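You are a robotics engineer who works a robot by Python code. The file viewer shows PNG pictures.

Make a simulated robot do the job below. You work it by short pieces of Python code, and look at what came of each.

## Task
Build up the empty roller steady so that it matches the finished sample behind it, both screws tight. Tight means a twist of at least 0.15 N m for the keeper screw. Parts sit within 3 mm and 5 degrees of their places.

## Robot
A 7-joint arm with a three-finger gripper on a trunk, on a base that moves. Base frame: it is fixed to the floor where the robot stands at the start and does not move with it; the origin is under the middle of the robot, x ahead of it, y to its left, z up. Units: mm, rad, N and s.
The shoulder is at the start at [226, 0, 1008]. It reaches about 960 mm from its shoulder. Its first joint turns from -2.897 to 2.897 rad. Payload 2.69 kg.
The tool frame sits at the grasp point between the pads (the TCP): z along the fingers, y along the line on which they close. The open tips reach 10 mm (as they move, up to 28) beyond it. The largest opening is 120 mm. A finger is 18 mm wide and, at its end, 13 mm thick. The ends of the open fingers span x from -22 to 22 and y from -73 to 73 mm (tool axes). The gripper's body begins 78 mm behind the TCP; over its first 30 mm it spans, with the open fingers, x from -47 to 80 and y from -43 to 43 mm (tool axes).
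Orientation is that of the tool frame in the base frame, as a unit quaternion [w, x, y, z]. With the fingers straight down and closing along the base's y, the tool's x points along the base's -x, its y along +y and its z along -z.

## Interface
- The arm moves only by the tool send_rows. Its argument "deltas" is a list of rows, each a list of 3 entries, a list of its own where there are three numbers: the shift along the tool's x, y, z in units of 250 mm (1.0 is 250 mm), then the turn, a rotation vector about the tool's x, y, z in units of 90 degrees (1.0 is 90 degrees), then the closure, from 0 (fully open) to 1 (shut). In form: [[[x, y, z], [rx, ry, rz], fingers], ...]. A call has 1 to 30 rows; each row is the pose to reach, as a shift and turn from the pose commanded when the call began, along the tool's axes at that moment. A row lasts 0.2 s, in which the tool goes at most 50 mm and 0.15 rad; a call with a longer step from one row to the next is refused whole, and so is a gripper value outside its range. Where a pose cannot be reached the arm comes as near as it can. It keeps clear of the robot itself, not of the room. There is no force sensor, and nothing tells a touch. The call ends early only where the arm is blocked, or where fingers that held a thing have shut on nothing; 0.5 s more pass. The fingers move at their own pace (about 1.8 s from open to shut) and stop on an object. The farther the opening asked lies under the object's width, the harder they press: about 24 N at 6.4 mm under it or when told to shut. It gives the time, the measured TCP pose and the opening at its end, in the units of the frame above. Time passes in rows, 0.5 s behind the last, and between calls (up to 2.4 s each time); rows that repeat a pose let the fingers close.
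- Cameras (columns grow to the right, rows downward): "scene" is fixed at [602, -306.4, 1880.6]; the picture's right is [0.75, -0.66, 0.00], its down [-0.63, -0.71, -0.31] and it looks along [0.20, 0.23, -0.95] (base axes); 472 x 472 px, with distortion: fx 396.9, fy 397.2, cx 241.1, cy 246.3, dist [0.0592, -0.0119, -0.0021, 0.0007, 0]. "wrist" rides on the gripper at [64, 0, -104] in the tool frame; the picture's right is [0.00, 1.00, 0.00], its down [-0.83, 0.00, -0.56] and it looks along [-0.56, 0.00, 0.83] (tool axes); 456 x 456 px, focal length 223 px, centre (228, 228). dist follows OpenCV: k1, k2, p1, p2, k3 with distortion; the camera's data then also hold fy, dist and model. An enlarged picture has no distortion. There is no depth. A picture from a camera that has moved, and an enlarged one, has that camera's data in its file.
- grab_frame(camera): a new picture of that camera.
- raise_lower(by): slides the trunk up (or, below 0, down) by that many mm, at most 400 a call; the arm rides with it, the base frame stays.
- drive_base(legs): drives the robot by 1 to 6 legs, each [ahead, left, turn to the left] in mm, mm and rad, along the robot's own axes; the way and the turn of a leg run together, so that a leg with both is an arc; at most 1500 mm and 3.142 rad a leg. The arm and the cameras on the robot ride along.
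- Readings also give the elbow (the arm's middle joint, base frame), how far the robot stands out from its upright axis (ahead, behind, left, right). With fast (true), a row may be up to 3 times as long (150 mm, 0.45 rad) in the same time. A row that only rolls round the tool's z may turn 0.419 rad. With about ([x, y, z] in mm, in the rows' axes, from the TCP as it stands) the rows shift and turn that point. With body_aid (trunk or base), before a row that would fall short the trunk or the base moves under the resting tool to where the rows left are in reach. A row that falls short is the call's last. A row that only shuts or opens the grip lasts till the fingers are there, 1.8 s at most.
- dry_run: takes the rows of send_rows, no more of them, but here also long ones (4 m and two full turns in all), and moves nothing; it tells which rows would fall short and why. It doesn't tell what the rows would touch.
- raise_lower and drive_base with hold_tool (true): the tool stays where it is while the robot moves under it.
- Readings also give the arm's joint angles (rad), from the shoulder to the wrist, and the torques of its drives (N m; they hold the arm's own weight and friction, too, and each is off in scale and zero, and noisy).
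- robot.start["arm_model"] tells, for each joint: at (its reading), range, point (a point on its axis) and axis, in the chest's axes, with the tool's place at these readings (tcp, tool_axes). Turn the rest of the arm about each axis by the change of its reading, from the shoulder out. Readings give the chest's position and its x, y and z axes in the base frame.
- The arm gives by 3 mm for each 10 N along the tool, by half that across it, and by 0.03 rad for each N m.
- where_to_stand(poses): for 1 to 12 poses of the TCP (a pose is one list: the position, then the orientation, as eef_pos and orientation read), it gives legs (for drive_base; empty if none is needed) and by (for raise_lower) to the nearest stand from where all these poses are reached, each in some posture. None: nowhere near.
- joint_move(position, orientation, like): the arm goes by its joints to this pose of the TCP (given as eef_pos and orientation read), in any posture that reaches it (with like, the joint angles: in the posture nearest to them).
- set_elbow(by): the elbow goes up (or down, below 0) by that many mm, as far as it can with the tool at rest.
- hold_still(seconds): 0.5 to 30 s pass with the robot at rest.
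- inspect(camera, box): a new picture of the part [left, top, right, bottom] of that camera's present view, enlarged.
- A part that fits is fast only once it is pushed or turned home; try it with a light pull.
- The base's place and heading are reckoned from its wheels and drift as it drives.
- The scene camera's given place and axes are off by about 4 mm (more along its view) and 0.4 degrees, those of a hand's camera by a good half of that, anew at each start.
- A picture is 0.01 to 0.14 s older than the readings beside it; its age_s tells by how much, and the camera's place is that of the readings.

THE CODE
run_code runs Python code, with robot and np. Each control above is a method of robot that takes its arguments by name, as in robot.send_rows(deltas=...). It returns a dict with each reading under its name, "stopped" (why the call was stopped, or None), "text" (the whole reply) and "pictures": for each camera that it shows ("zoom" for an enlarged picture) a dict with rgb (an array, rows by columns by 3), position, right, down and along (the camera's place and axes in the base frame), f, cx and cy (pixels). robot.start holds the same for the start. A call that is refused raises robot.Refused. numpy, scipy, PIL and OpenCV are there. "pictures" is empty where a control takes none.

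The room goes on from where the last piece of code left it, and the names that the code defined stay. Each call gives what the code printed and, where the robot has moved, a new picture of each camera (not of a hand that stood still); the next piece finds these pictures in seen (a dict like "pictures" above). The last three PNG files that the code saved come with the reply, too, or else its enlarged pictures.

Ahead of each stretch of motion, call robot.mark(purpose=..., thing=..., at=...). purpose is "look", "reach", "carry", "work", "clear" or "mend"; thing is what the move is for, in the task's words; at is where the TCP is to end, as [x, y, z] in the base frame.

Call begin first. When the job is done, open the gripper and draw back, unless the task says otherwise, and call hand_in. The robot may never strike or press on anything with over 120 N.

Request:
begin()

```text
The code runs in /workdir/runs/start0.
time: 0.0
eef_pos: [554.8, 58.3, 1032.8]
orientation: [0.0, -0.001, 1.0, 0.001]
opening: 119.7
joint angles: [-1.262, 1.81, 0.941, 2.087, 1.014, 1.962, 2.126]
joint torques: [0.08, 14.45, -6.82, -3.82, -0.09, -0.02, 0.16]
elbow: [357.1, 320.0, 1116.1]
trunk travel left (down, up): [-585.0, 28.0]
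robot x, y, heading: [-2.4, 0.2, 0.0]
stands out: [605.0, 306.0, 386.0, 306.0]
chest position: [126.1, -1.3, 1008.8]
chest axes: [[1.0, 0.0, 0.0], [0.0, 1.0, 0.0], [0.0, 0.0, 1.0]]
at 0 s; pictures: scene, wrist
```

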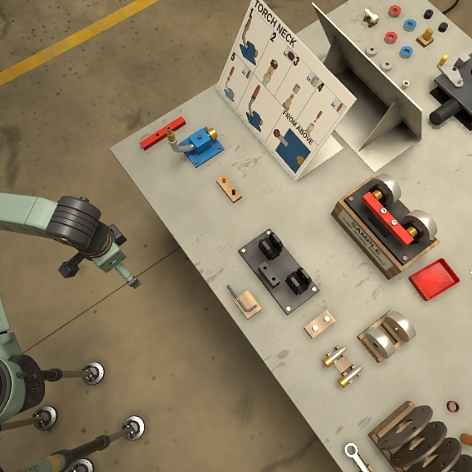

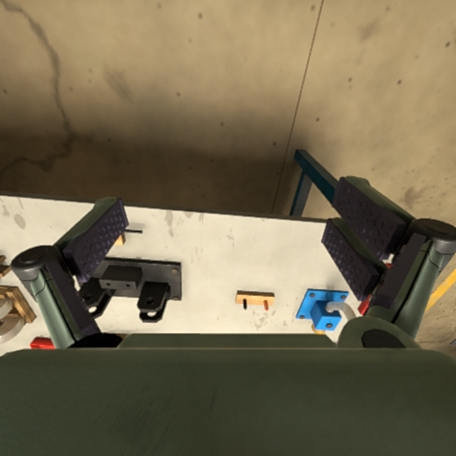

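```python
print(robot.start.keys())
print(robot.start['arm_model'])
for k,v in robot.start['pictures'].items():
    print(k,{a:b for a,b in v.items() if a!='rgb'})
from PIL import Image
def zoom(cam,box,name):
    r=robot.inspect(camera=cam,box=box)
    p=r['pictures']['zoom']
    Image.fromarray(p['rgb']).save(name)
    print(name,p['rgb'].shape,{a:b for a,b in p.items() if a!='rgb'})
    return p
zS=zoom('scene',[330,165,450,285],'zS.png')
zE=zoom('scene',[220,215,340,335],'zE.png')
zP=zoom('scene',[298,285,418,405],'zP.png')
```

```text
dict_keys(['stopped', 'text', 'time', 'eef_pos', 'orientation', 'opening', 'joint angles', 'joint torques', 'elbow', 'trunk travel left (down, up)', 'robot x, y, heading', 'stands out', 'chest position', 'chest axes', 'pictures', 'arm_model'])
{'at': [-1.2624, 1.81043, 0.94073, 2.08654, 1.01421, 1.96088, 2.12599], 'range': [[-2.86234, 2.86234], [-1.15192, 2.16421], [-2.56563, 2.56563], [0.03491, 2.56563], [-2.86234, 2.86234], [-2.00713, 2.00713], [-3.00197, 3.00197]], 'point': [[100.0, 0.0, 100.0], [100.0, 0.0, 0.0], [131.8, 100.0, 25.6], [231.8, 319.9, 105.6], [309.7, 251.2, 166.8], [429.0, 58.8, 260.0], [429.0, 58.8, 190.0]], 'axis': [[0.0, 0.0, -1.0], [0.9528, -0.3035, 0.0], [0.2949, 0.9256, 0.2374], [0.6196, 0.0039, -0.7849], [0.4874, -0.7858, 0.3808], [0.8497, 0.5272, 0.0003], [0.0006, -0.0003, -1.0]], 'slides': [False, False, False, False, False, False, False], 'tcp': [429.1, 58.7, 24.6], 'tool_axes': [[-1.0, -0.0001, -0.0006], [-0.0001, 1.0, -0.0003], [0.0006, -0.0003, -1.0]]}
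scene {'position': array([ 602. , -306.4, 1880.6]), 'right': array([ 0.7485, -0.6631,  0.    ]), 'down': array([-0.6306, -0.7119, -0.309 ]), 'along': array([ 0.2049,  0.2313, -0.9511]), 'f': 396.9, 'cx': 241.1, 'cy': 246.3, 'fy': 397.2, 'dist': array([ 0.0592, -0.0119, -0.0021,  0.0007,  0.    ]), 'model': 'radial', 'age_s': 0.071}
wrist {'position': array([ 491.8,   58.9, 1139.1]), 'right': array([-4.3e-03,  1.0e+00,  8.0e-04]), 'down': array([0.8302, 0.003 , 0.5575]), 'along': array([ 0.5575,  0.0031, -0.8302]), 'f': 223.1, 'cx': 228.0, 'cy': 228.0, 'age_s': 0.094}
zS.png (472, 472, 3) {'position': array([ 602. , -306.4, 1880.6]), 'right': array([ 0.7485, -0.6631,  0.    ]), 'down': array([-0.6306, -0.7119, -0.309 ]), 'along': array([ 0.2049,  0.2313, -0.9511]), 'f': 1571.0, 'cx': -345.7, 'cy': 319.1, 'age_s': 0.071}
zE.png (472, 472, 3) {'position': array([ 602. , -306.4, 1880.6]), 'right': array([ 0.7485, -0.6631,  0.    ]), 'down': array([-0.6306, -0.7119, -0.309 ]), 'along': array([ 0.2049,  0.2313, -0.9511]), 'f': 1564.6, 'cx': 83.4, 'cy': 123.2, 'age_s': 0.071}
zP.png (472, 472, 3) {'position': array([ 602. , -306.4, 1880.6]), 'right': array([ 0.7485, -0.6631,  0.    ]), 'down': array([-0.6306, -0.7119, -0.309 ]), 'along': array([ 0.2049,  0.2313, -0.9511]), 'f': 1574.3, 'cx': -222.5, 'cy': -152.3, 'age_s': 0.071}
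at 0 s; pictures: zS.png, zE.png, zP.png
```

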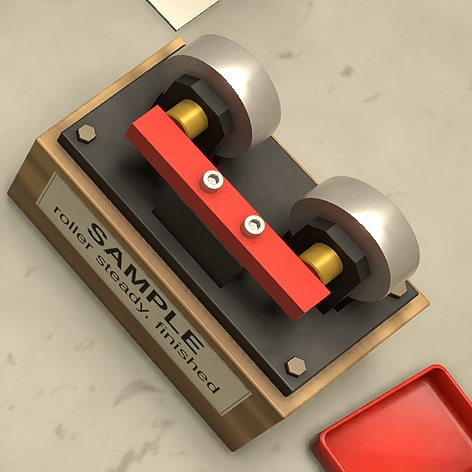

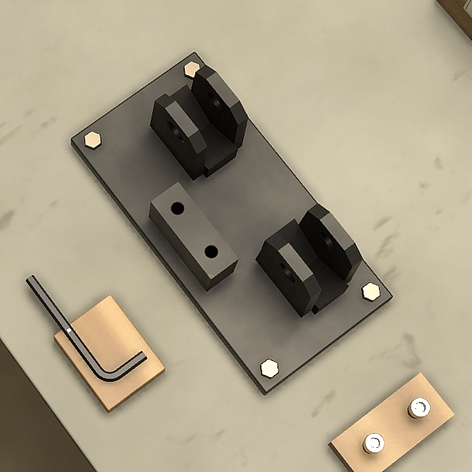

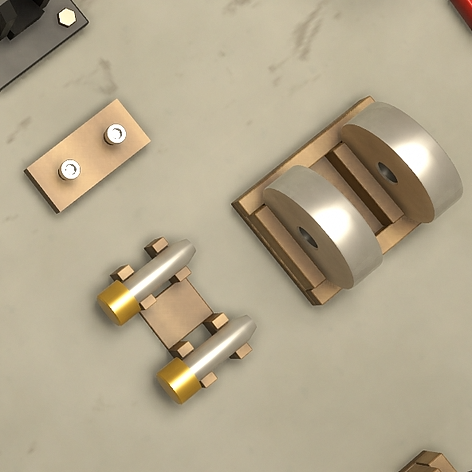

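```python
zK=zoom('scene',[125,100,205,180],'zK.png')
zT=zoom('scene',[130,100,260,230],'zT.png')
Image.fromarray(robot.start['pictures']['scene']['rgb']).resize((1180,1180),Image.LANCZOS).save('sc.png')
```

```text
zK.png (472, 472, 3) {'position': array([ 602. , -306.4, 1880.6]), 'right': array([ 0.7485, -0.6631,  0.    ]), 'down': array([-0.6306, -0.7119, -0.309 ]), 'along': array([ 0.2049,  0.2313, -0.9511]), 'f': 2356.5, 'cx': 684.7, 'cy': 860.7, 'age_s': 0.071}
zT.png (472, 472, 3) {'position': array([ 602. , -306.4, 1880.6]), 'right': array([ 0.7485, -0.6631,  0.    ]), 'down': array([-0.6306, -0.7119, -0.309 ]), 'along': array([ 0.2049,  0.2313, -0.9511]), 'f': 1446.5, 'cx': 403.0, 'cy': 529.1, 'age_s': 0.071}
at 0 s; pictures: zK.png, zT.png, sc.png
```

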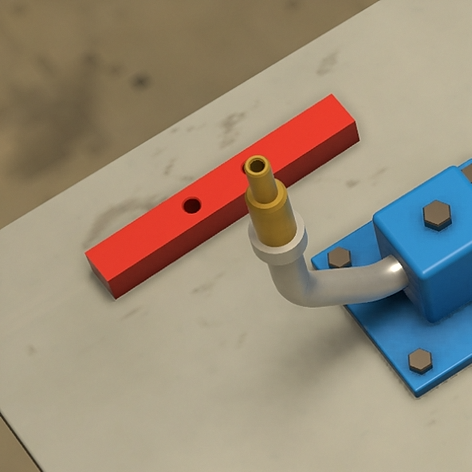

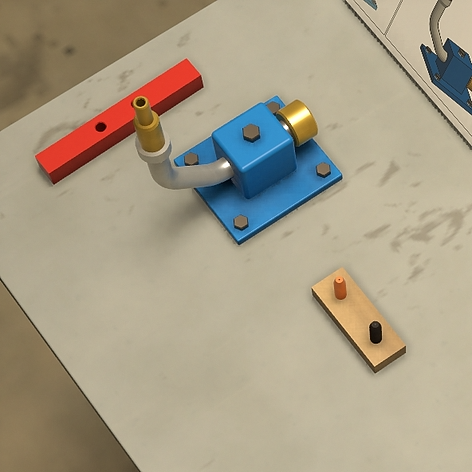

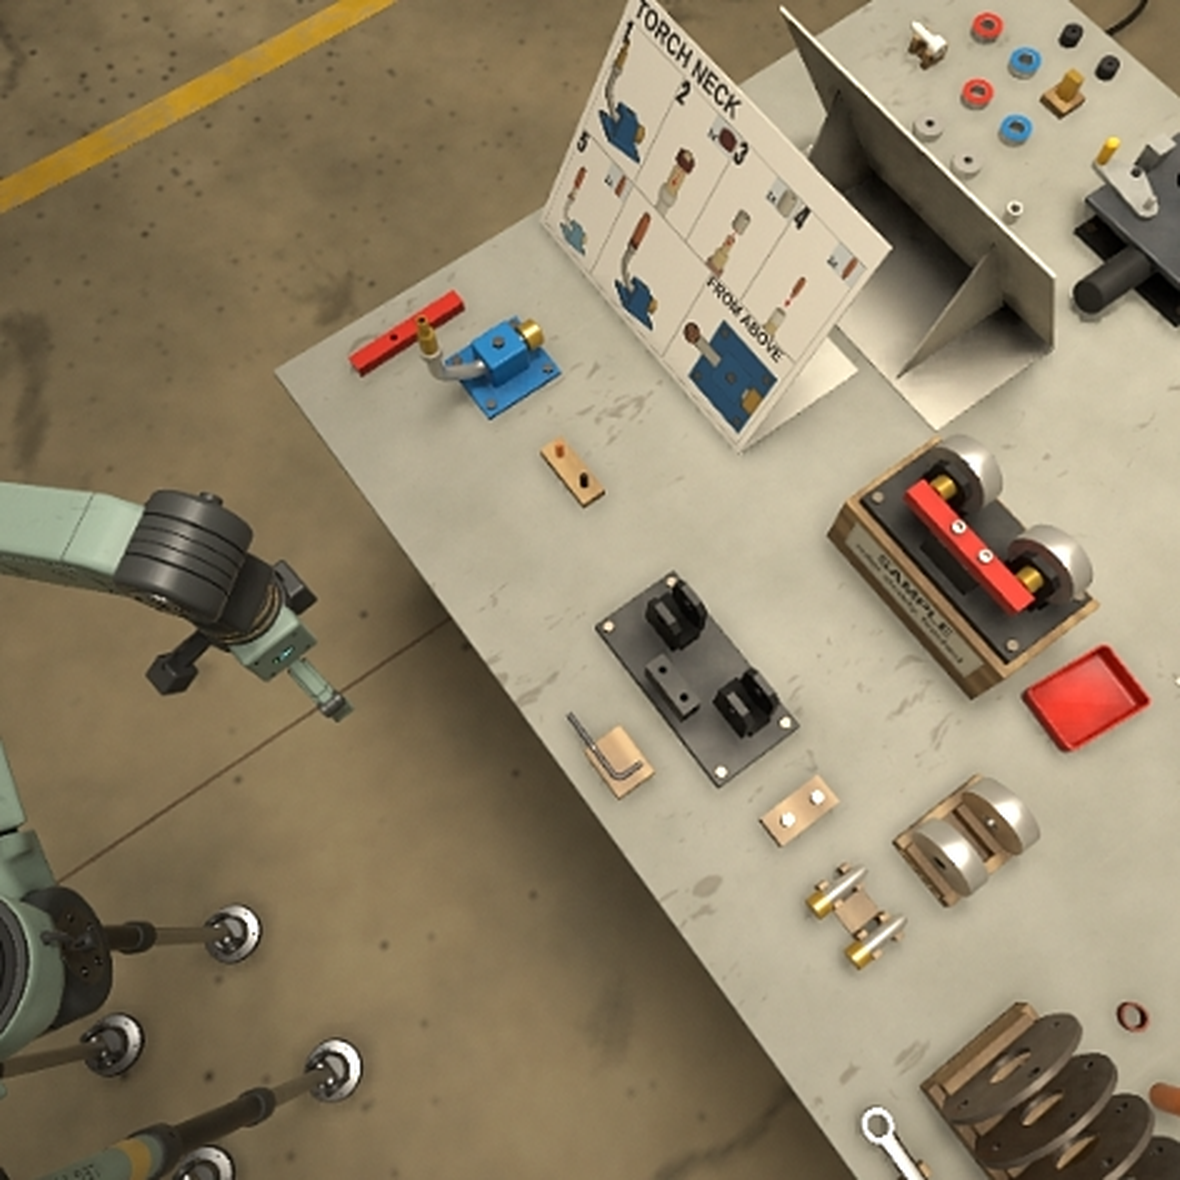

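```python
wE=zoom('wrist',[80,220,200,340],'wE.png')
wT=zoom('wrist',[225,240,375,390],'wT.png')
zS2=zoom('scene',[355,170,440,255],'zS2.png')
```

```text
wE.png (456, 456, 3) {'position': array([ 491.8,   58.9, 1139.1]), 'right': array([-4.3e-03,  1.0e+00,  8.0e-04]), 'down': array([0.8302, 0.003 , 0.5575]), 'along': array([ 0.5575,  0.0031, -0.8302]), 'f': 847.7, 'cx': 562.4, 'cy': 30.4, 'age_s': 0.094}
wT.png (456, 456, 3) {'position': array([ 491.8,   58.9, 1139.1]), 'right': array([-4.3e-03,  1.0e+00,  8.0e-04]), 'down': array([0.8302, 0.003 , 0.5575]), 'along': array([ 0.5575,  0.0031, -0.8302]), 'f': 678.2, 'cx': 9.1, 'cy': -36.5, 'age_s': 0.094}
zS2.png (472, 472, 3) {'position': array([ 602. , -306.4, 1880.6]), 'right': array([ 0.7485, -0.6631,  0.    ]), 'down': array([-0.6306, -0.7119, -0.309 ]), 'along': array([ 0.2049,  0.2313, -0.9511]), 'f': 2222.1, 'cx': -629.2, 'cy': 422.6, 'age_s': 0.071}
at 0 s; pictures: wE.png, wT.png, zS2.png
```

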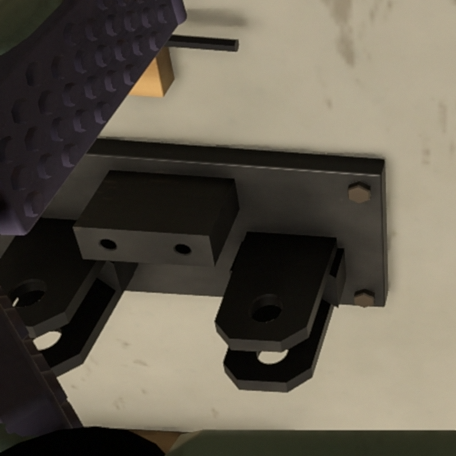

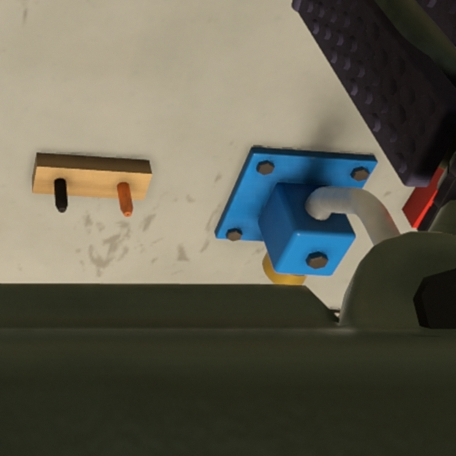

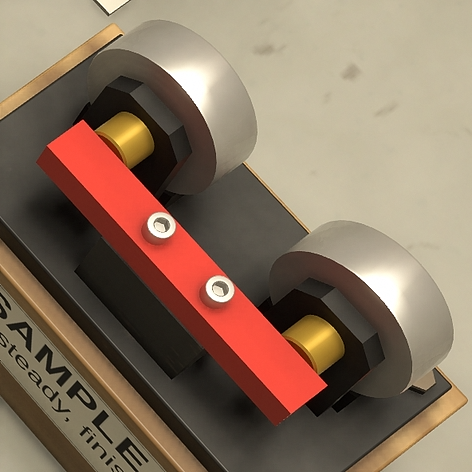

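```python
import cv2
from scipy.spatial.transform import Rotation as Rot
np.set_printoptions(precision=2,suppress=True,linewidth=150)
def ray(p,uv):
    u,v=uv
    if 'dist' in p:
        K=np.array([[p['f'],0,p['cx']],[0,p['fy'],p['cy']],[0,0,1.]])
        x,y=cv2.undistortPoints(np.array([[[u,v]]],float),K,np.array(p['dist'],float))[0,0]
    else:
        x=(u-p['cx'])/p['f']; y=(v-p['cy'])/p['f']
    d=x*np.array(p['right'])+y*np.array(p['down'])+np.array(p['along'])
    return np.array(p['position'],float),d/np.linalg.norm(d)
def tri(*obs):
    A=np.zeros((3,3));b=np.zeros(3);rs=[]
    for p,uv in obs:
        o,d=ray(p,uv);M=np.eye(3)-np.outer(d,d);A+=M;b+=M@o;rs.append((o,M))
    X=np.linalg.solve(A,b)
    return X,[round(float(np.linalg.norm(M@(X-o))),2) for o,M in rs]
def onz(p,uv,z):
    o,d=ray(p,uv);return o+d*(z-o[2])/d[2]
def proj(p,X):
    X=np.array(X,float)-np.array(p['position'])
    z=X@np.array(p['along'])
    return np.stack([p['cx']+p['f']*(X@np.array(p['right']))/z,p['cy']+p['f']*(X@np.array(p['down']))/z],-1)
print('bolt NL',tri((zE,(93,140)),(wE,(359,193))))
print('bolt FL',tri((zE,(192,69)),(wE,(364,299))))
print('corner NL top',tri((zE,(71,140)),(wE,(384,173))))
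print('corner FL top',tri((zE,(195,52)),(wE,(385,306))))
print('hole L',tri((zE,(177.5,208)),(wE,(183,249))))
print('hole R',tri((zE,(211.5,252)),(wE,(108,244))))
print('key end',tri((zE,(30,277)),(wE,(238,46))))
print('blue bolt',tri((zT,(240,222)),(wT,(265,168))))
print('blue bolt',tri((zT,(323,169)),(wT,(234,235))))
print('blue bolt',tri((zT,(191,159)),(wT,(360,175))))
print('blue top bolt',tri((zT,(251,132)),(wT,(317,261))))
```

```text
bolt NL (array([833.84, -55.03, 793.16]), [1.4, 1.4])
bolt FL (array([924.5 , -63.08, 794.16]), [0.89, 0.89])
corner NL top (array([823.84, -41.86, 786.55]), [2.51, 2.51])
corner FL top (array([937.21, -52.9 , 788.96]), [1.56, 1.56])
hole L (array([ 836.47, -140.  ,  832.16]), [1.1, 1.1])
hole R (array([ 832.9 , -178.46,  832.02]), [1.12, 1.12])
key end (array([ 732.93, -101.78,  793.28]), [1.2, 1.2])
blue bolt (array([915.19, 257.81, 790.96]), [1.47, 1.47])
blue bolt (array([1001.98,  250.53,  790.09]), [1.39, 1.39])
blue bolt (array([922.19, 332.94, 791.88]), [1.61, 1.61])
blue top bolt (array([961.78, 291.8 , 839.52]), [1.41, 1.41])
at 0 s; pictures: none, as the robot has not moved
```

```python
sc=robot.start['pictures']['scene']
for n,uv in dict(corner=(110,149),edge=(340,470),edge2=(220,82)).items(): print(n,onz(sc,uv,780))
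print('key',[onz(zE,uv,797) for uv in [(30,277),(100,372),(112,375),(146,356)]])
print('keyblock',[onz(zE,uv,793) for uv in [(53,338),(110,295),(165,369),(109,410)]])
print('screws',[onz(zP,uv,820) for uv in [(70,169),(116,133)]])
print('axle1',[onz(zP,uv,810) for uv in [(108,310),(193,247)]])
print('axle2',[onz(zP,uv,810) for uv in [(168,390),(254,322)]])
print('rollers',[onz(zP,uv,825) for uv in [(308,236),(387,173)]])
print('keeper',[onz(zK,uv,796) for uv in [(86,252),(332,94),(356,122),(108,282),(191,206)]])
print('plate',[onz(zE,uv,788) for uv in [(71,140),(195,52),(393,296),(264,392)]])
z1=zoom('scene',[350,298,425,373],'z1.png')
z2=zoom('scene',[303,325,383,405],'z2.png')
z3=zoom('scene',[245,225,325,305],'z3.png')
```

```text
corner [743.62 473.13 780.  ]
edge [ 639.85 -625.29  780.  ]
edge2 [1166.64  437.03  780.  ]
key [array([ 731.58, -103.31,  797.  ]), array([ 723.95, -186.08,  797.  ]), array([ 728.78, -193.14,  797.  ]), array([ 755.26, -198.98,  797.  ])]
keyblock [array([ 715.61, -146.08,  793.  ]), array([ 765.83, -149.77,  793.  ]), array([ 759.62, -214.06,  793.  ]), array([ 711.6 , -209.32,  793.  ])]
screws [array([ 827.13, -345.3 ,  820.  ]), array([ 866.92, -348.83,  820.  ])]
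axle1 [array([ 783.74, -426.59,  810.  ]), array([ 854.19, -435.64,  810.  ])]
axle2 [array([ 777.48, -487.01,  810.  ]), array([ 849.57, -494.93,  810.  ])]
rollers [array([ 911.89, -478.76,  825.  ]), array([ 980.98, -485.83,  825.  ])]
keeper [array([823.11, 420.16, 796.  ]), array([982.05, 410.45, 796.  ]), array([980.58, 388.05, 796.  ]), array([820.83, 397.99, 796.  ]), array([881.89, 405.6 , 796.  ])]
plate [array([822.02, -44.35, 788.  ]), array([936.63, -54.08, 788.  ]), array([ 916.25, -282.6 ,  788.  ]), array([ 801.07, -271.09,  788.  ])]
z1.png (472, 472, 3) {'position': array([ 602. , -306.4, 1880.6]), 'right': array([ 0.75, -0.66,  0.  ]), 'down': array([-0.63, -0.71, -0.31]), 'along': array([ 0.2 ,  0.23, -0.95]), 'f': 2519.1, 'cx': -682.5, 'cy': -325.3, 'age_s': 0.071}
z2.png (472, 472, 3) {'position': array([ 602. , -306.4, 1880.6]), 'right': array([ 0.75, -0.66,  0.  ]), 'down': array([-0.63, -0.71, -0.31]), 'along': array([ 0.2 ,  0.23, -0.95]), 'f': 2363.7, 'cx': -365.3, 'cy': -465.3, 'age_s': 0.071}
z3.png (472, 472, 3) {'position': array([ 602. , -306.4, 1880.6]), 'right': array([ 0.75, -0.66,  0.  ]), 'down': array([-0.63, -0.71, -0.31]), 'along': array([ 0.2 ,  0.23, -0.95]), 'f': 2344.5, 'cx': -22.7, 'cy': 125.5, 'age_s': 0.071}
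at 0 s; pictures: z1.png, z2.png, z3.png
```

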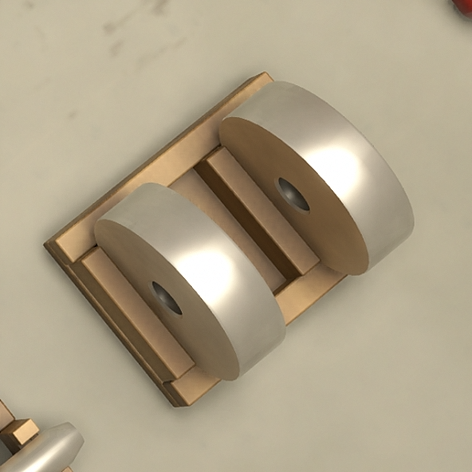

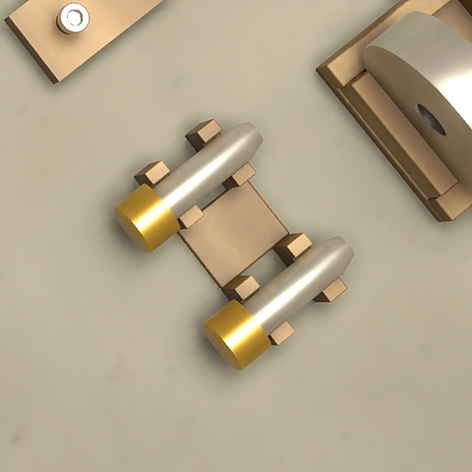

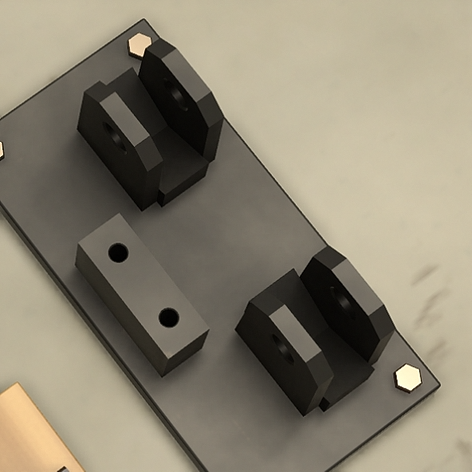

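```python
g1=zoom('scene',[55,205,155,305],'g1.png')
g2=zoom('wrist',[0,170,180,350],'g2.png')
g3=zoom('wrist',[276,170,456,350],'g3.png')
R0=np.array([[-1,0,0],[0,1,0],[0,0,-1.]])
def Rz(a): return Rot.from_euler('z',a,degrees=True).as_matrix()
def Ry(a): return Rot.from_euler('y',a,degrees=True).as_matrix()
def Rx(a): return Rot.from_euler('x',a,degrees=True).as_matrix()
def q_of(R):
    x,y,z,w=Rot.from_matrix(R).as_quat(); return [w,x,y,z]
def R_of(q): return Rot.from_quat([q[1],q[2],q[3],q[0]]).as_matrix()
Rd=Rz(-5)@R0
poses=[[995,-487,840]+q_of(Rd),[995,-487,960]+q_of(Rd),[785,-487,830]+q_of(Rd),[900,405,810]+q_of(Rd),[900,405,980]+q_of(Rd),[835,-160,870]+q_of(Rd),[727,-140,820]+q_of(Rz(85)@R0)]
r=robot.where_to_stand(poses=poses);print(r['text'])
r=robot.grab_frame(camera='wrist');print(r['text'],r.keys())
```

```text
g1.png (472, 472, 3) {'position': array([ 602. , -306.4, 1880.6]), 'right': array([ 0.75, -0.66,  0.  ]), 'down': array([-0.63, -0.71, -0.31]), 'along': array([ 0.2 ,  0.23, -0.95]), 'f': 1880.6, 'cx': 875.4, 'cy': 194.4, 'age_s': 0.071}
g2.png (456, 456, 3) {'position': array([ 491.8,   58.9, 1139.1]), 'right': array([-0.,  1.,  0.]), 'down': array([0.83, 0.  , 0.56]), 'along': array([ 0.56,  0.  , -0.83]), 'f': 565.1, 'cx': 577.6, 'cy': 146.9, 'age_s': 0.094}
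g3.png (456, 456, 3) {'position': array([ 491.8,   58.9, 1139.1]), 'right': array([-0.,  1.,  0.]), 'down': array([0.83, 0.  , 0.56]), 'along': array([ 0.56,  0.  , -0.83]), 'f': 565.1, 'cx': -121.6, 'cy': 146.9, 'age_s': 0.094}
legs: None
by: None
taken dict_keys(['stopped', 'text', 'taken', 'pictures'])
at 0 s; pictures: scene, wrist, g1.png, g2.png, g3.png
```

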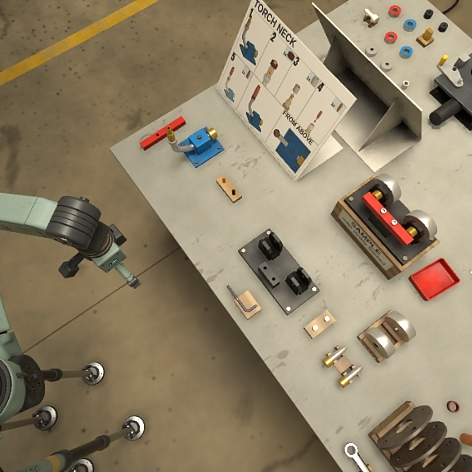

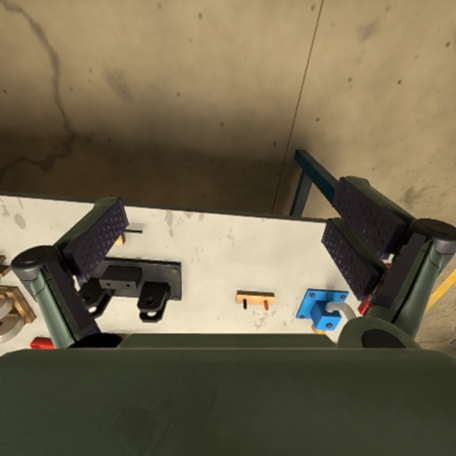

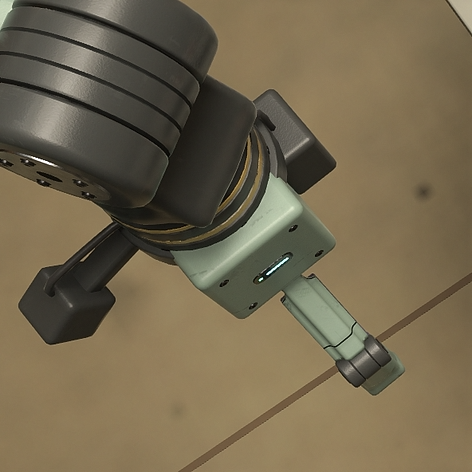

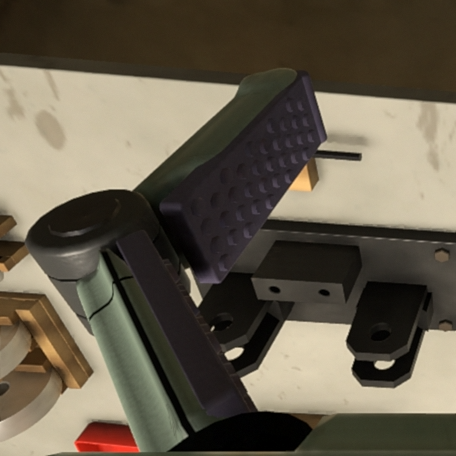

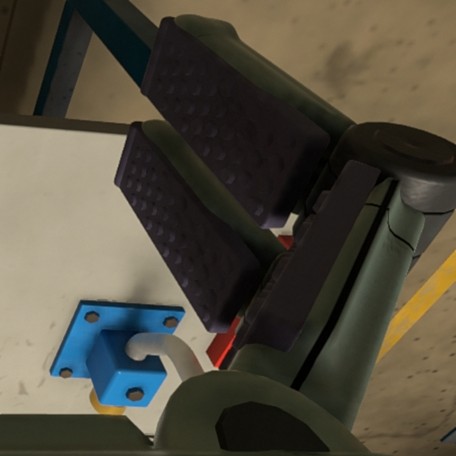

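```python
for idx in [[0,1,2,5],[3,4,5],[3,4],[0,1],[5],[0,3,5],[5,6]]:
    r=robot.where_to_stand(poses=[poses[i] for i in idx]);print(idx,r['text'].replace('\n','; '))
st=robot.start
Rt=R_of(st['orientation']);pt=np.array(st['eef_pos'])
def on_tool_y(p,uv,y,Rt=Rt,pt=pt):
    o,d=ray(p,uv);o=Rt.T@(o-pt);d=Rt.T@d
    return o+d*(y-o[1])/d[1]
print('cam in tool',Rt.T@(g2['position']-pt),Rt.T@g2['right'],Rt.T@g2['down'],Rt.T@g2['along'])
print('single',[on_tool_y(g2,uv,-60) for uv in [(306,71),(327,138),(178,205),(217,283)]])
print('dbl near',[on_tool_y(g3,uv,60) for uv in [(162,19),(141,90),(310,145),(263,226)]])
print('dbl far',[on_tool_y(g3,uv,60) for uv in [(131,124),(115,183),(247,265),(210,331)]])
print(st['orientation'],st['eef_pos'],st['joint angles'],st['joint torques'])
```

```text
[0, 1, 2, 5] legs: [[300.0, -225.0, 0.0]]; by: 0.0
[3, 4, 5] legs: [[225.0, 150.0, 0.0]]; by: 0.0
[3, 4] legs: [[225.0, 150.0, 0.0]]; by: 0.0
[0, 1] legs: [[300.0, -225.0, 0.0]]; by: 0.0
[5] legs: [[75.0, 0.0, 0.0]]; by: 0.0
[0, 3, 5] legs: [[375.0, -75.0, 0.0]]; by: -100.0
[5, 6] legs: [[75.0, 0.0, 0.0]]; by: 0.0
cam in tool [  63.      0.94 -106.3 ] [0. 1. 0.] [-0.83  0.   -0.56] [-0.56  0.    0.83]
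single [array([  6.31, -60.  ,   8.38]), array([-12.  , -60.  ,   8.99]), array([  7.41, -60.  , -39.71]), array([ -9.58, -60.  , -39.82])]
dbl near [array([19.62, 60.  ,  6.38]), array([ 2.91, 60.  ,  6.4 ]), array([ 20.26,  60.  , -41.91]), array([  4.73,  60.  , -41.02])]
dbl far [array([-6.05, 60.  ,  6.39]), array([-22.89,  60.  ,   5.73]), array([ -2.97,  60.  , -41.69]), array([-20.04,  60.  , -41.07])]
[0.0, -0.001, 1.0, 0.001] [554.8, 58.3, 1032.8] [-1.262, 1.81, 0.941, 2.087, 1.014, 1.962, 2.126] [0.08, 14.45, -6.82, -3.82, -0.09, -0.02, 0.16]
at 0 s; pictures: scene, wrist
```

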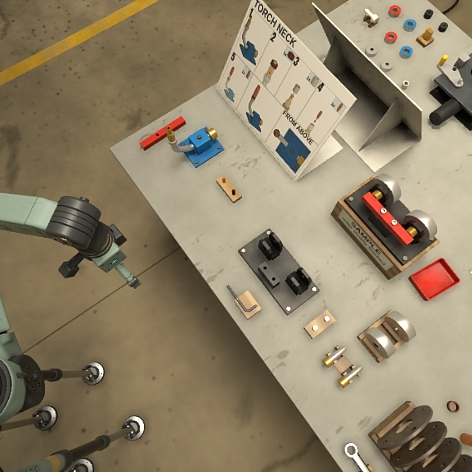

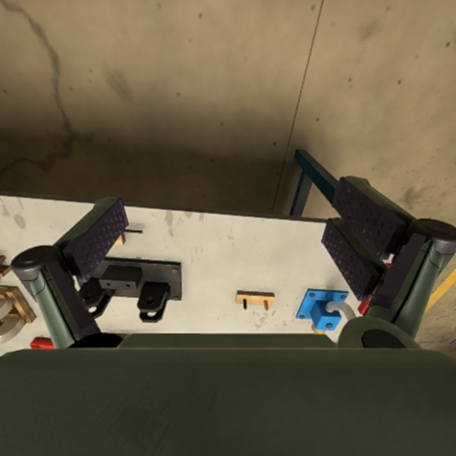

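```python
def row_rel(p0,R0_,p,R,g):
    return [list(map(float,R0_.T@(np.array(p)-p0)/250)),list(map(float,Rot.from_matrix(R0_.T@R).as_rotvec()/(np.pi/2))),float(g)]
for stand in [(280,-80),(260,-90)]:
    off=np.array([stand[0],stand[1],0.])
    for name,pl in dict(roller=[[995,-487,960],[995,-487,840]],keeper=[[900,405,980],[900,405,810]],ins=[[770,-220,950],[770,-220,860],[780,-100,860]],key=[[727,-140,950],[727,-140,820]]).items():
        rows=[row_rel(pt,Rt,np.array(p)-off,Rd,0) for p in pl]
        r=robot.dry_run(deltas=rows);print(stand,name,r['text'])
```

```text
(280, -80) roller every row is in reach
(280, -80) keeper would fall short: row 1, 2 (row 1: joint 6, 7 at its end (1 is at the shoulder); short by 159.0 mm and 0.052 rad; another posture of the arm reaches the last pose; with body_aid the robot looks for a place from which the rows are in reach)
(280, -80) ins every row is in reach
(280, -80) key would fall short: row 2 (row 2: joint 4 at its end (1 is at the shoulder); short by 106.0 mm and 0.0 rad; the last pose is in reach with the trunk moved by -100.0 mm; with body_aid the robot looks for a place from which the rows are in reach)
(260, -90) roller every row is in reach
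(260, -90) keeper would fall short: row 1, 2 (row 1: joint 6, 7 at its end (1 is at the shoulder); short by 172.0 mm and 0.035 rad; another posture of the arm reaches the last pose; with body_aid the robot looks for a place from which the rows are in reach)
(260, -90) ins every row is in reach
(260, -90) key would fall short: row 2 (row 2: joint 4 at its end (1 is at the shoulder); short by 76.0 mm and 0.0 rad; the last pose is in reach with the trunk moved by -100.0 mm; with body_aid the robot looks for a place from which the rows are in reach)
at 0 s; pictures: scene, wrist
```

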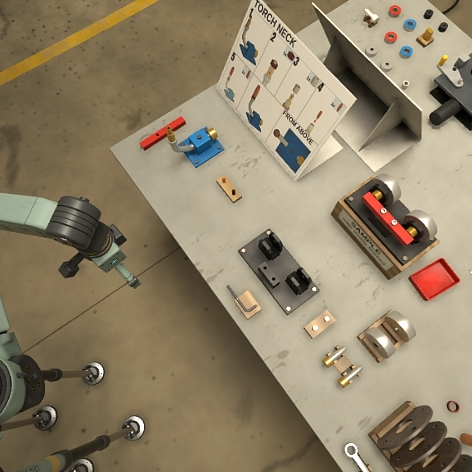

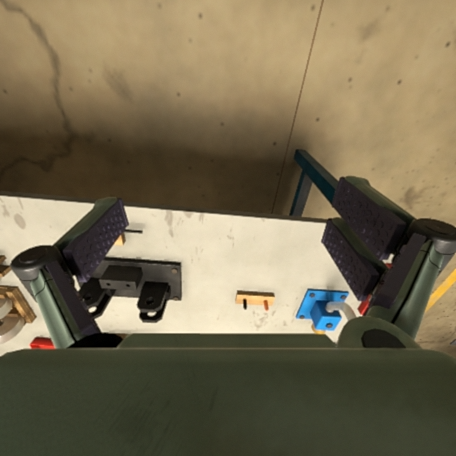

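```python
LOG=[];VIEWS={}
def upd(r):
    global cur
    cur=r
    LOG.append({k:v for k,v in r.items() if k not in('pictures','text')})
    print('t',r['time'],'stopped',r['stopped'],'pos',r['eef_pos'],'ypr',Rot.from_matrix(R_of(r['orientation'])@R0.T).as_euler('ZYX',degrees=True),'open',r['opening'])
    print('  q',r['joint angles'],'tau',r['joint torques'],'elbow',r['elbow'],'base',r['robot x, y, heading'],'chest',r['chest position'])
    return r
def keep(name,r=None):
    r=r or cur
    p=r.get('pictures',{}).get('wrist')
    if p is None: p=robot.grab_frame(camera='wrist')['pictures']['wrist']
    p=dict(p);p['tcp']=np.array(cur['eef_pos']);p['Rt']=R_of(cur['orientation']);p['opening']=cur['opening']
    VIEWS[name]=p;return p
def mosaic(cam,n=3,box=None):
    # high-resolution picture of the wrist camera from n x n enlarged tiles
    box=box or [0,0,456,456]
    s=(box[2]-box[0])/n;rowsI=[];p0=None
    for j in range(n):
        rr=[]
        for i in range(n):
            p=robot.inspect(camera=cam,box=[int(box[0]+i*s),int(box[1]+j*s),int(box[0]+(i+1)*s),int(box[1]+(j+1)*s)])['pictures']['zoom']
            if p0 is None:p0=dict(p)
            rr.append(p['rgb'])
        rowsI.append(np.hstack(rr))
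    p0['rgb']=np.vstack(rowsI)
    p0['tcp']=np.array(cur['eef_pos']);p0['Rt']=R_of(cur['orientation']);p0['opening']=cur['opening']
    return p0
cur=robot.start
VIEWS['m0']=mosaic('wrist')
robot.mark(purpose='reach',thing='roller',at=[775,-142,1033])
r=upd(robot.drive_base(legs=[[215,-200,0]]))
VIEWS['m1']=mosaic('wrist')
Image.fromarray(VIEWS['m1']['rgb']).save('m1.png')
print({a:b for a,b in VIEWS['m1'].items() if a!='rgb'})
```

```text
t 2.3 stopped None pos [769.1, -149.3, 1033.3] ypr [-0.46 -0.11  0.12] open 119.7
  q [-1.262, 1.81, 0.941, 2.086, 1.014, 1.962, 2.126] tau [-0.2, 13.87, -7.06, -3.64, -0.02, -0.1, 0.2] elbow [577.2, 112.9, 1113.9] base [213.5, -201.7, -0.011] chest [338.3, -204.8, 1007.8]
{'position': array([ 706. , -149.4, 1138.7]), 'right': array([0.01, 1.  , 0.  ]), 'down': array([ 0.83, -0.  ,  0.56]), 'along': array([ 0.56, -0.  , -0.83]), 'f': 669.2, 'cx': 684.0, 'cy': 684.0, 'age_s': 0.077, 'tcp': array([ 769.1, -149.3, 1033.3]), 'Rt': array([[-1.  ,  0.01,  0.  ],
       [ 0.01,  1.  ,  0.  ],
       [-0.  ,  0.  , -1.  ]]), 'opening': 119.7}
at 2 s; pictures: scene, wrist, m1.png
```

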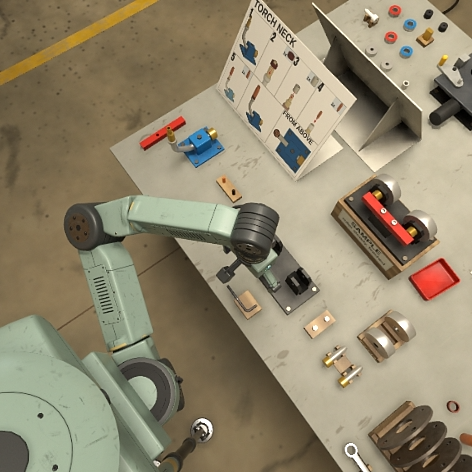

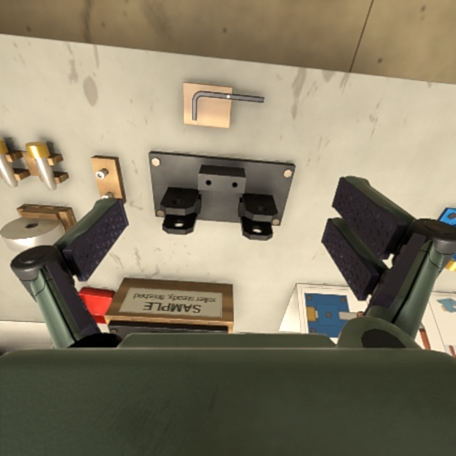

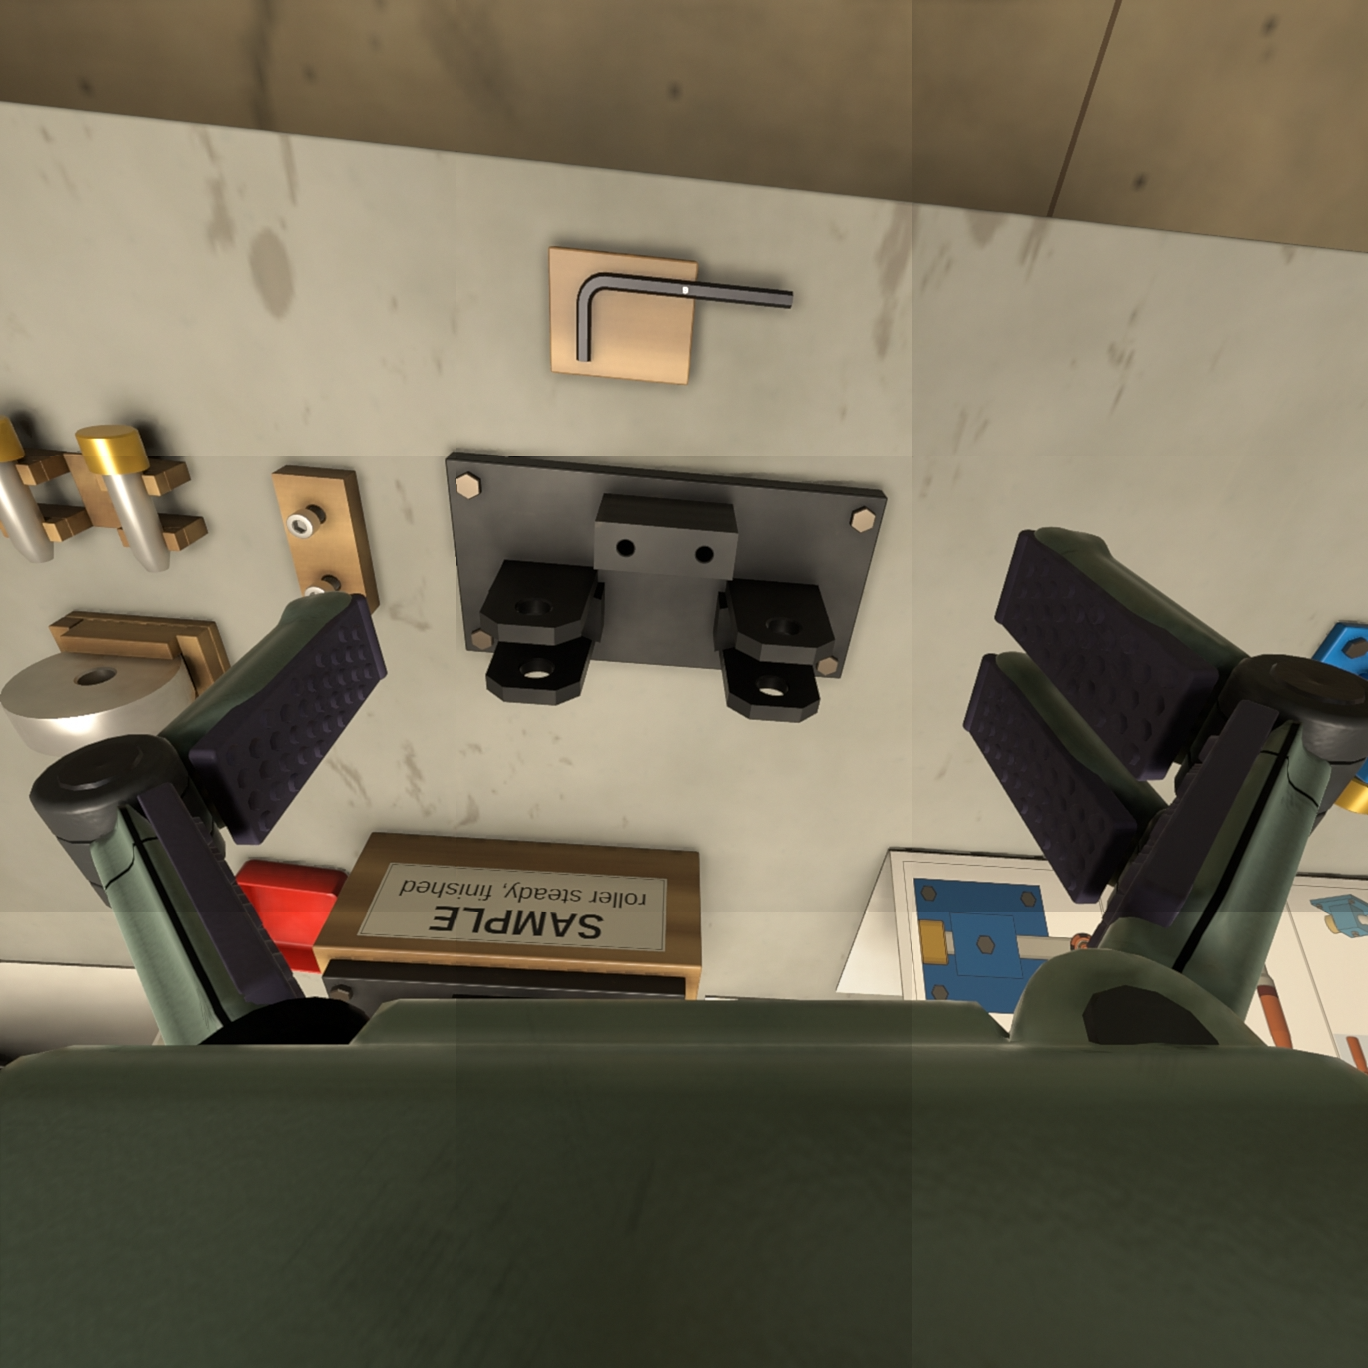

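```python
import time
from PIL import ImageDraw
def full(name):
    rowsI=[];p0=None
    for j in range(5):
        rr=[]
        for i in range(6):
            p=robot.inspect(camera='wrist',box=[i*76,j*76,(i+1)*76,(j+1)*76])['pictures']['zoom']
            if p0 is None:p0=dict(p)
            rr.append(p['rgb'])
        rowsI.append(np.hstack(rr))
    p0['rgb']=np.vstack(rowsI)
    p0['tcp']=np.array(cur['eef_pos']);p0['Rt']=R_of(cur['orientation']);p0['opening']=cur['opening'];p0['q']=np.array(cur['joint angles'])
    p0['cmd']=(CMD[0].copy(),CMD[1].copy()) if 'CMD' in globals() else None
    VIEWS[name]=p0;return p0
def crop(name,box,out,scale=1,gamma=1.0,pts=None,lines=None):
    p=VIEWS[name] if isinstance(name,str) else name
    im=p['rgb'][box[1]:box[3],box[0]:box[2]].astype(float)/255
    im=Image.fromarray((255*im**gamma).astype(np.uint8))
    im=im.resize((int(im.width*scale),int(im.height*scale)),Image.LANCZOS)
    d=ImageDraw.Draw(im)
    T=lambda uv:((uv[0]-box[0])*scale,(uv[1]-box[1])*scale)
    for uv in (pts if pts is not None else []):
        x,y=T(uv);d.line([x-4,y,x+4,y],fill=(255,0,0));d.line([x,y-4,x,y+4],fill=(255,0,0))
    for ln in (lines or []):
        d.line([T(uv) for uv in ln],fill=(0,255,0))
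    im.save(out)
t=time.time();p=full('v1');print(time.time()-t,p['f'],p['cx'],p['cy'],p['rgb'].shape)
crop('v1',[850,880,1800,1480],'a.png',scale=1.5,gamma=0.55)
```

```text
11.996151208877563 1338.5 1368.0 1368.0 (2280, 2736, 3)
at 2 s; pictures: a.png
```

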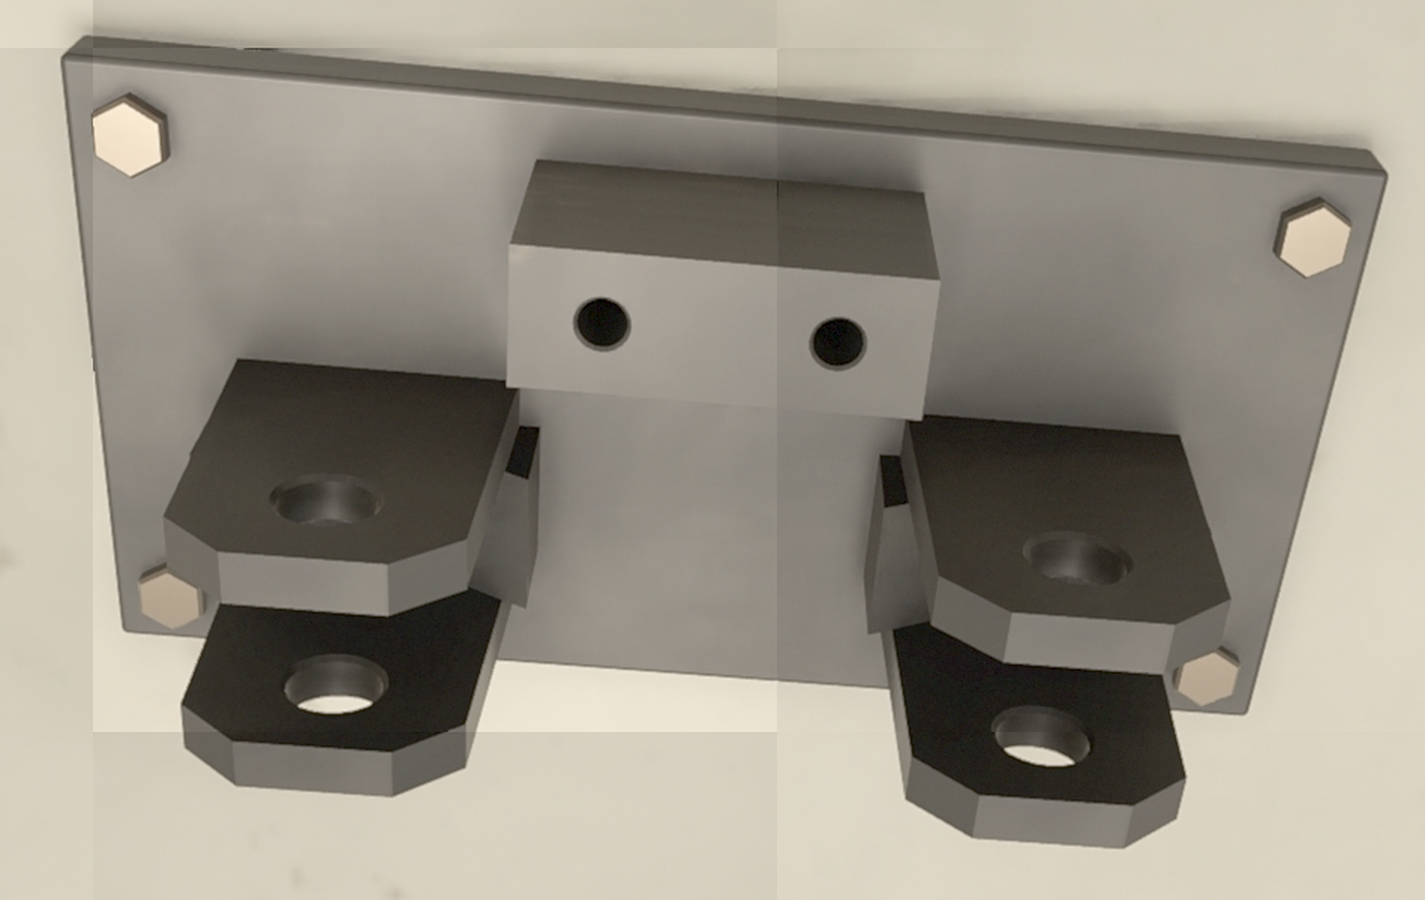

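```python
from scipy.spatial.transform import Slerp
CMD=[np.array(cur['eef_pos'],float),R_of(cur['orientation']),0.0]
def G(op): return float(np.clip(1-op/120,0,1))
def YAW(a): return Rz(a)@R0
def plan(wps,v=40,w=0.13,blend=0,vend=None,start=None):
    # wps: list of (p,R,g); returns poses for rows, eased at both ends, corners rounded by blend mm
    s0=start or CMD
    P=[s0[0]]+[np.array(x[0],float) for x in wps];Rs=[s0[1]]+[x[1] for x in wps];Gs=[s0[2]]+[x[2] for x in wps]
    L=[max(np.linalg.norm(P[i+1]-P[i])/(wps[i][3] if len(wps[i])>3 else v),np.linalg.norm(Rot.from_matrix(Rs[i].T@Rs[i+1]).as_rotvec())/w,1e-3) for i in range(len(wps))]
    S=np.concatenate([[0],np.cumsum(L)]);P=np.array(P)
    sl=Slerp(S,Rot.from_matrix(np.array(Rs)))
    lin=lambda s:np.array([np.interp(s,S,P[:,k]) for k in range(3)])
    def pos(s):
        for i in range(1,len(P)-1):
            if blend>0:
                la=np.linalg.norm(P[i]-P[i-1]);lb=np.linalg.norm(P[i+1]-P[i])
                if la<1e-6 or lb<1e-6: continue
                a=L[i-1]*min(blend/la,.5);b=L[i]*min(blend/lb,.5)
                if S[i]-a<s<S[i]+b:
                    t=(s-S[i]+a)/(2*a) if s<S[i] else .5+(s-S[i])/(2*b)
                    return (1-t)**2*lin(S[i]-a)+2*t*(1-t)*P[i]+t*t*lin(S[i]+b)
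        return lin(s)
    T=S[-1];n=1
    while True:
        ww=np.array([min(1,(k+1)/2.0,(n-k)/2.5) for k in range(n)])
        if ww.sum()>=T:break
        n+=1
    ss=np.minimum(np.cumsum(ww)/ww.sum()*T,T)
    return [(pos(s),sl(s).as_matrix(),float(np.interp(s,S,Gs))) for s in ss]
def send(ps,dry=False,**kw):
    global CMD
    r=None
    for i in range(0,len(ps),30):
        ch=ps[i:i+30]
        rows=[row_rel(CMD[0],CMD[1],*x) for x in ch]
        if dry:
            print('dry:',robot.dry_run(deltas=rows)['text']);continue
        r=upd(robot.send_rows(deltas=rows,**kw))
        CMD=[np.array(ch[-1][0],float),ch[-1][1],ch[-1][2]]
        print('  err pos',np.array(r['eef_pos'])-CMD[0],'rot(mrad, base)',1000*Rot.from_matrix(R_of(r['orientation'])@CMD[1].T).as_rotvec(),'rows',len(rows))
        LOG[-1]['cmd']=(CMD[0].copy(),CMD[1].copy(),CMD[2])
        if r['stopped']:
            print(r['text']);break
    return r
def go(wps,check=True,**kw):
    ps=plan(wps,**kw)
    if check:
        sub=ps if len(ps)<=30 else [ps[int(i)] for i in np.linspace(0,len(ps)-1,30)]
        t=robot.dry_run(deltas=[row_rel(CMD[0],CMD[1],*x) for x in sub])['text']
        if 'every row is in reach' not in t:
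            raise RuntimeError(t)
    return send(ps)
robot.mark(purpose='reach',thing='roller',at=[927,-480,950])
r=go([([850,-320,990],YAW(40),G(90))])
full('v2');crop('v2',[0,0,2736,2280],'a.png',scale=.5,gamma=.7)
```

```text
t 4.1 stopped None pos [849.4, -321.5, 991.8] ypr [39.88  0.18  0.19] open 89.5
  q [-0.785, 1.981, 1.264, 1.885, 1.079, 1.716, 1.236] tau [-0.13, 14.46, -8.09, -3.85, -0.05, -0.07, 0.15] elbow [696.0, -2.4, 1161.1] base [214.0, -202.1, -0.011] chest [339.7, -206.4, 1007.4]
  err pos [-0.6 -1.5  1.8] rot(mrad, base) [ 0.51  4.44 -2.13] rows 7
at 4 s; pictures: scene, wrist, a.png
```

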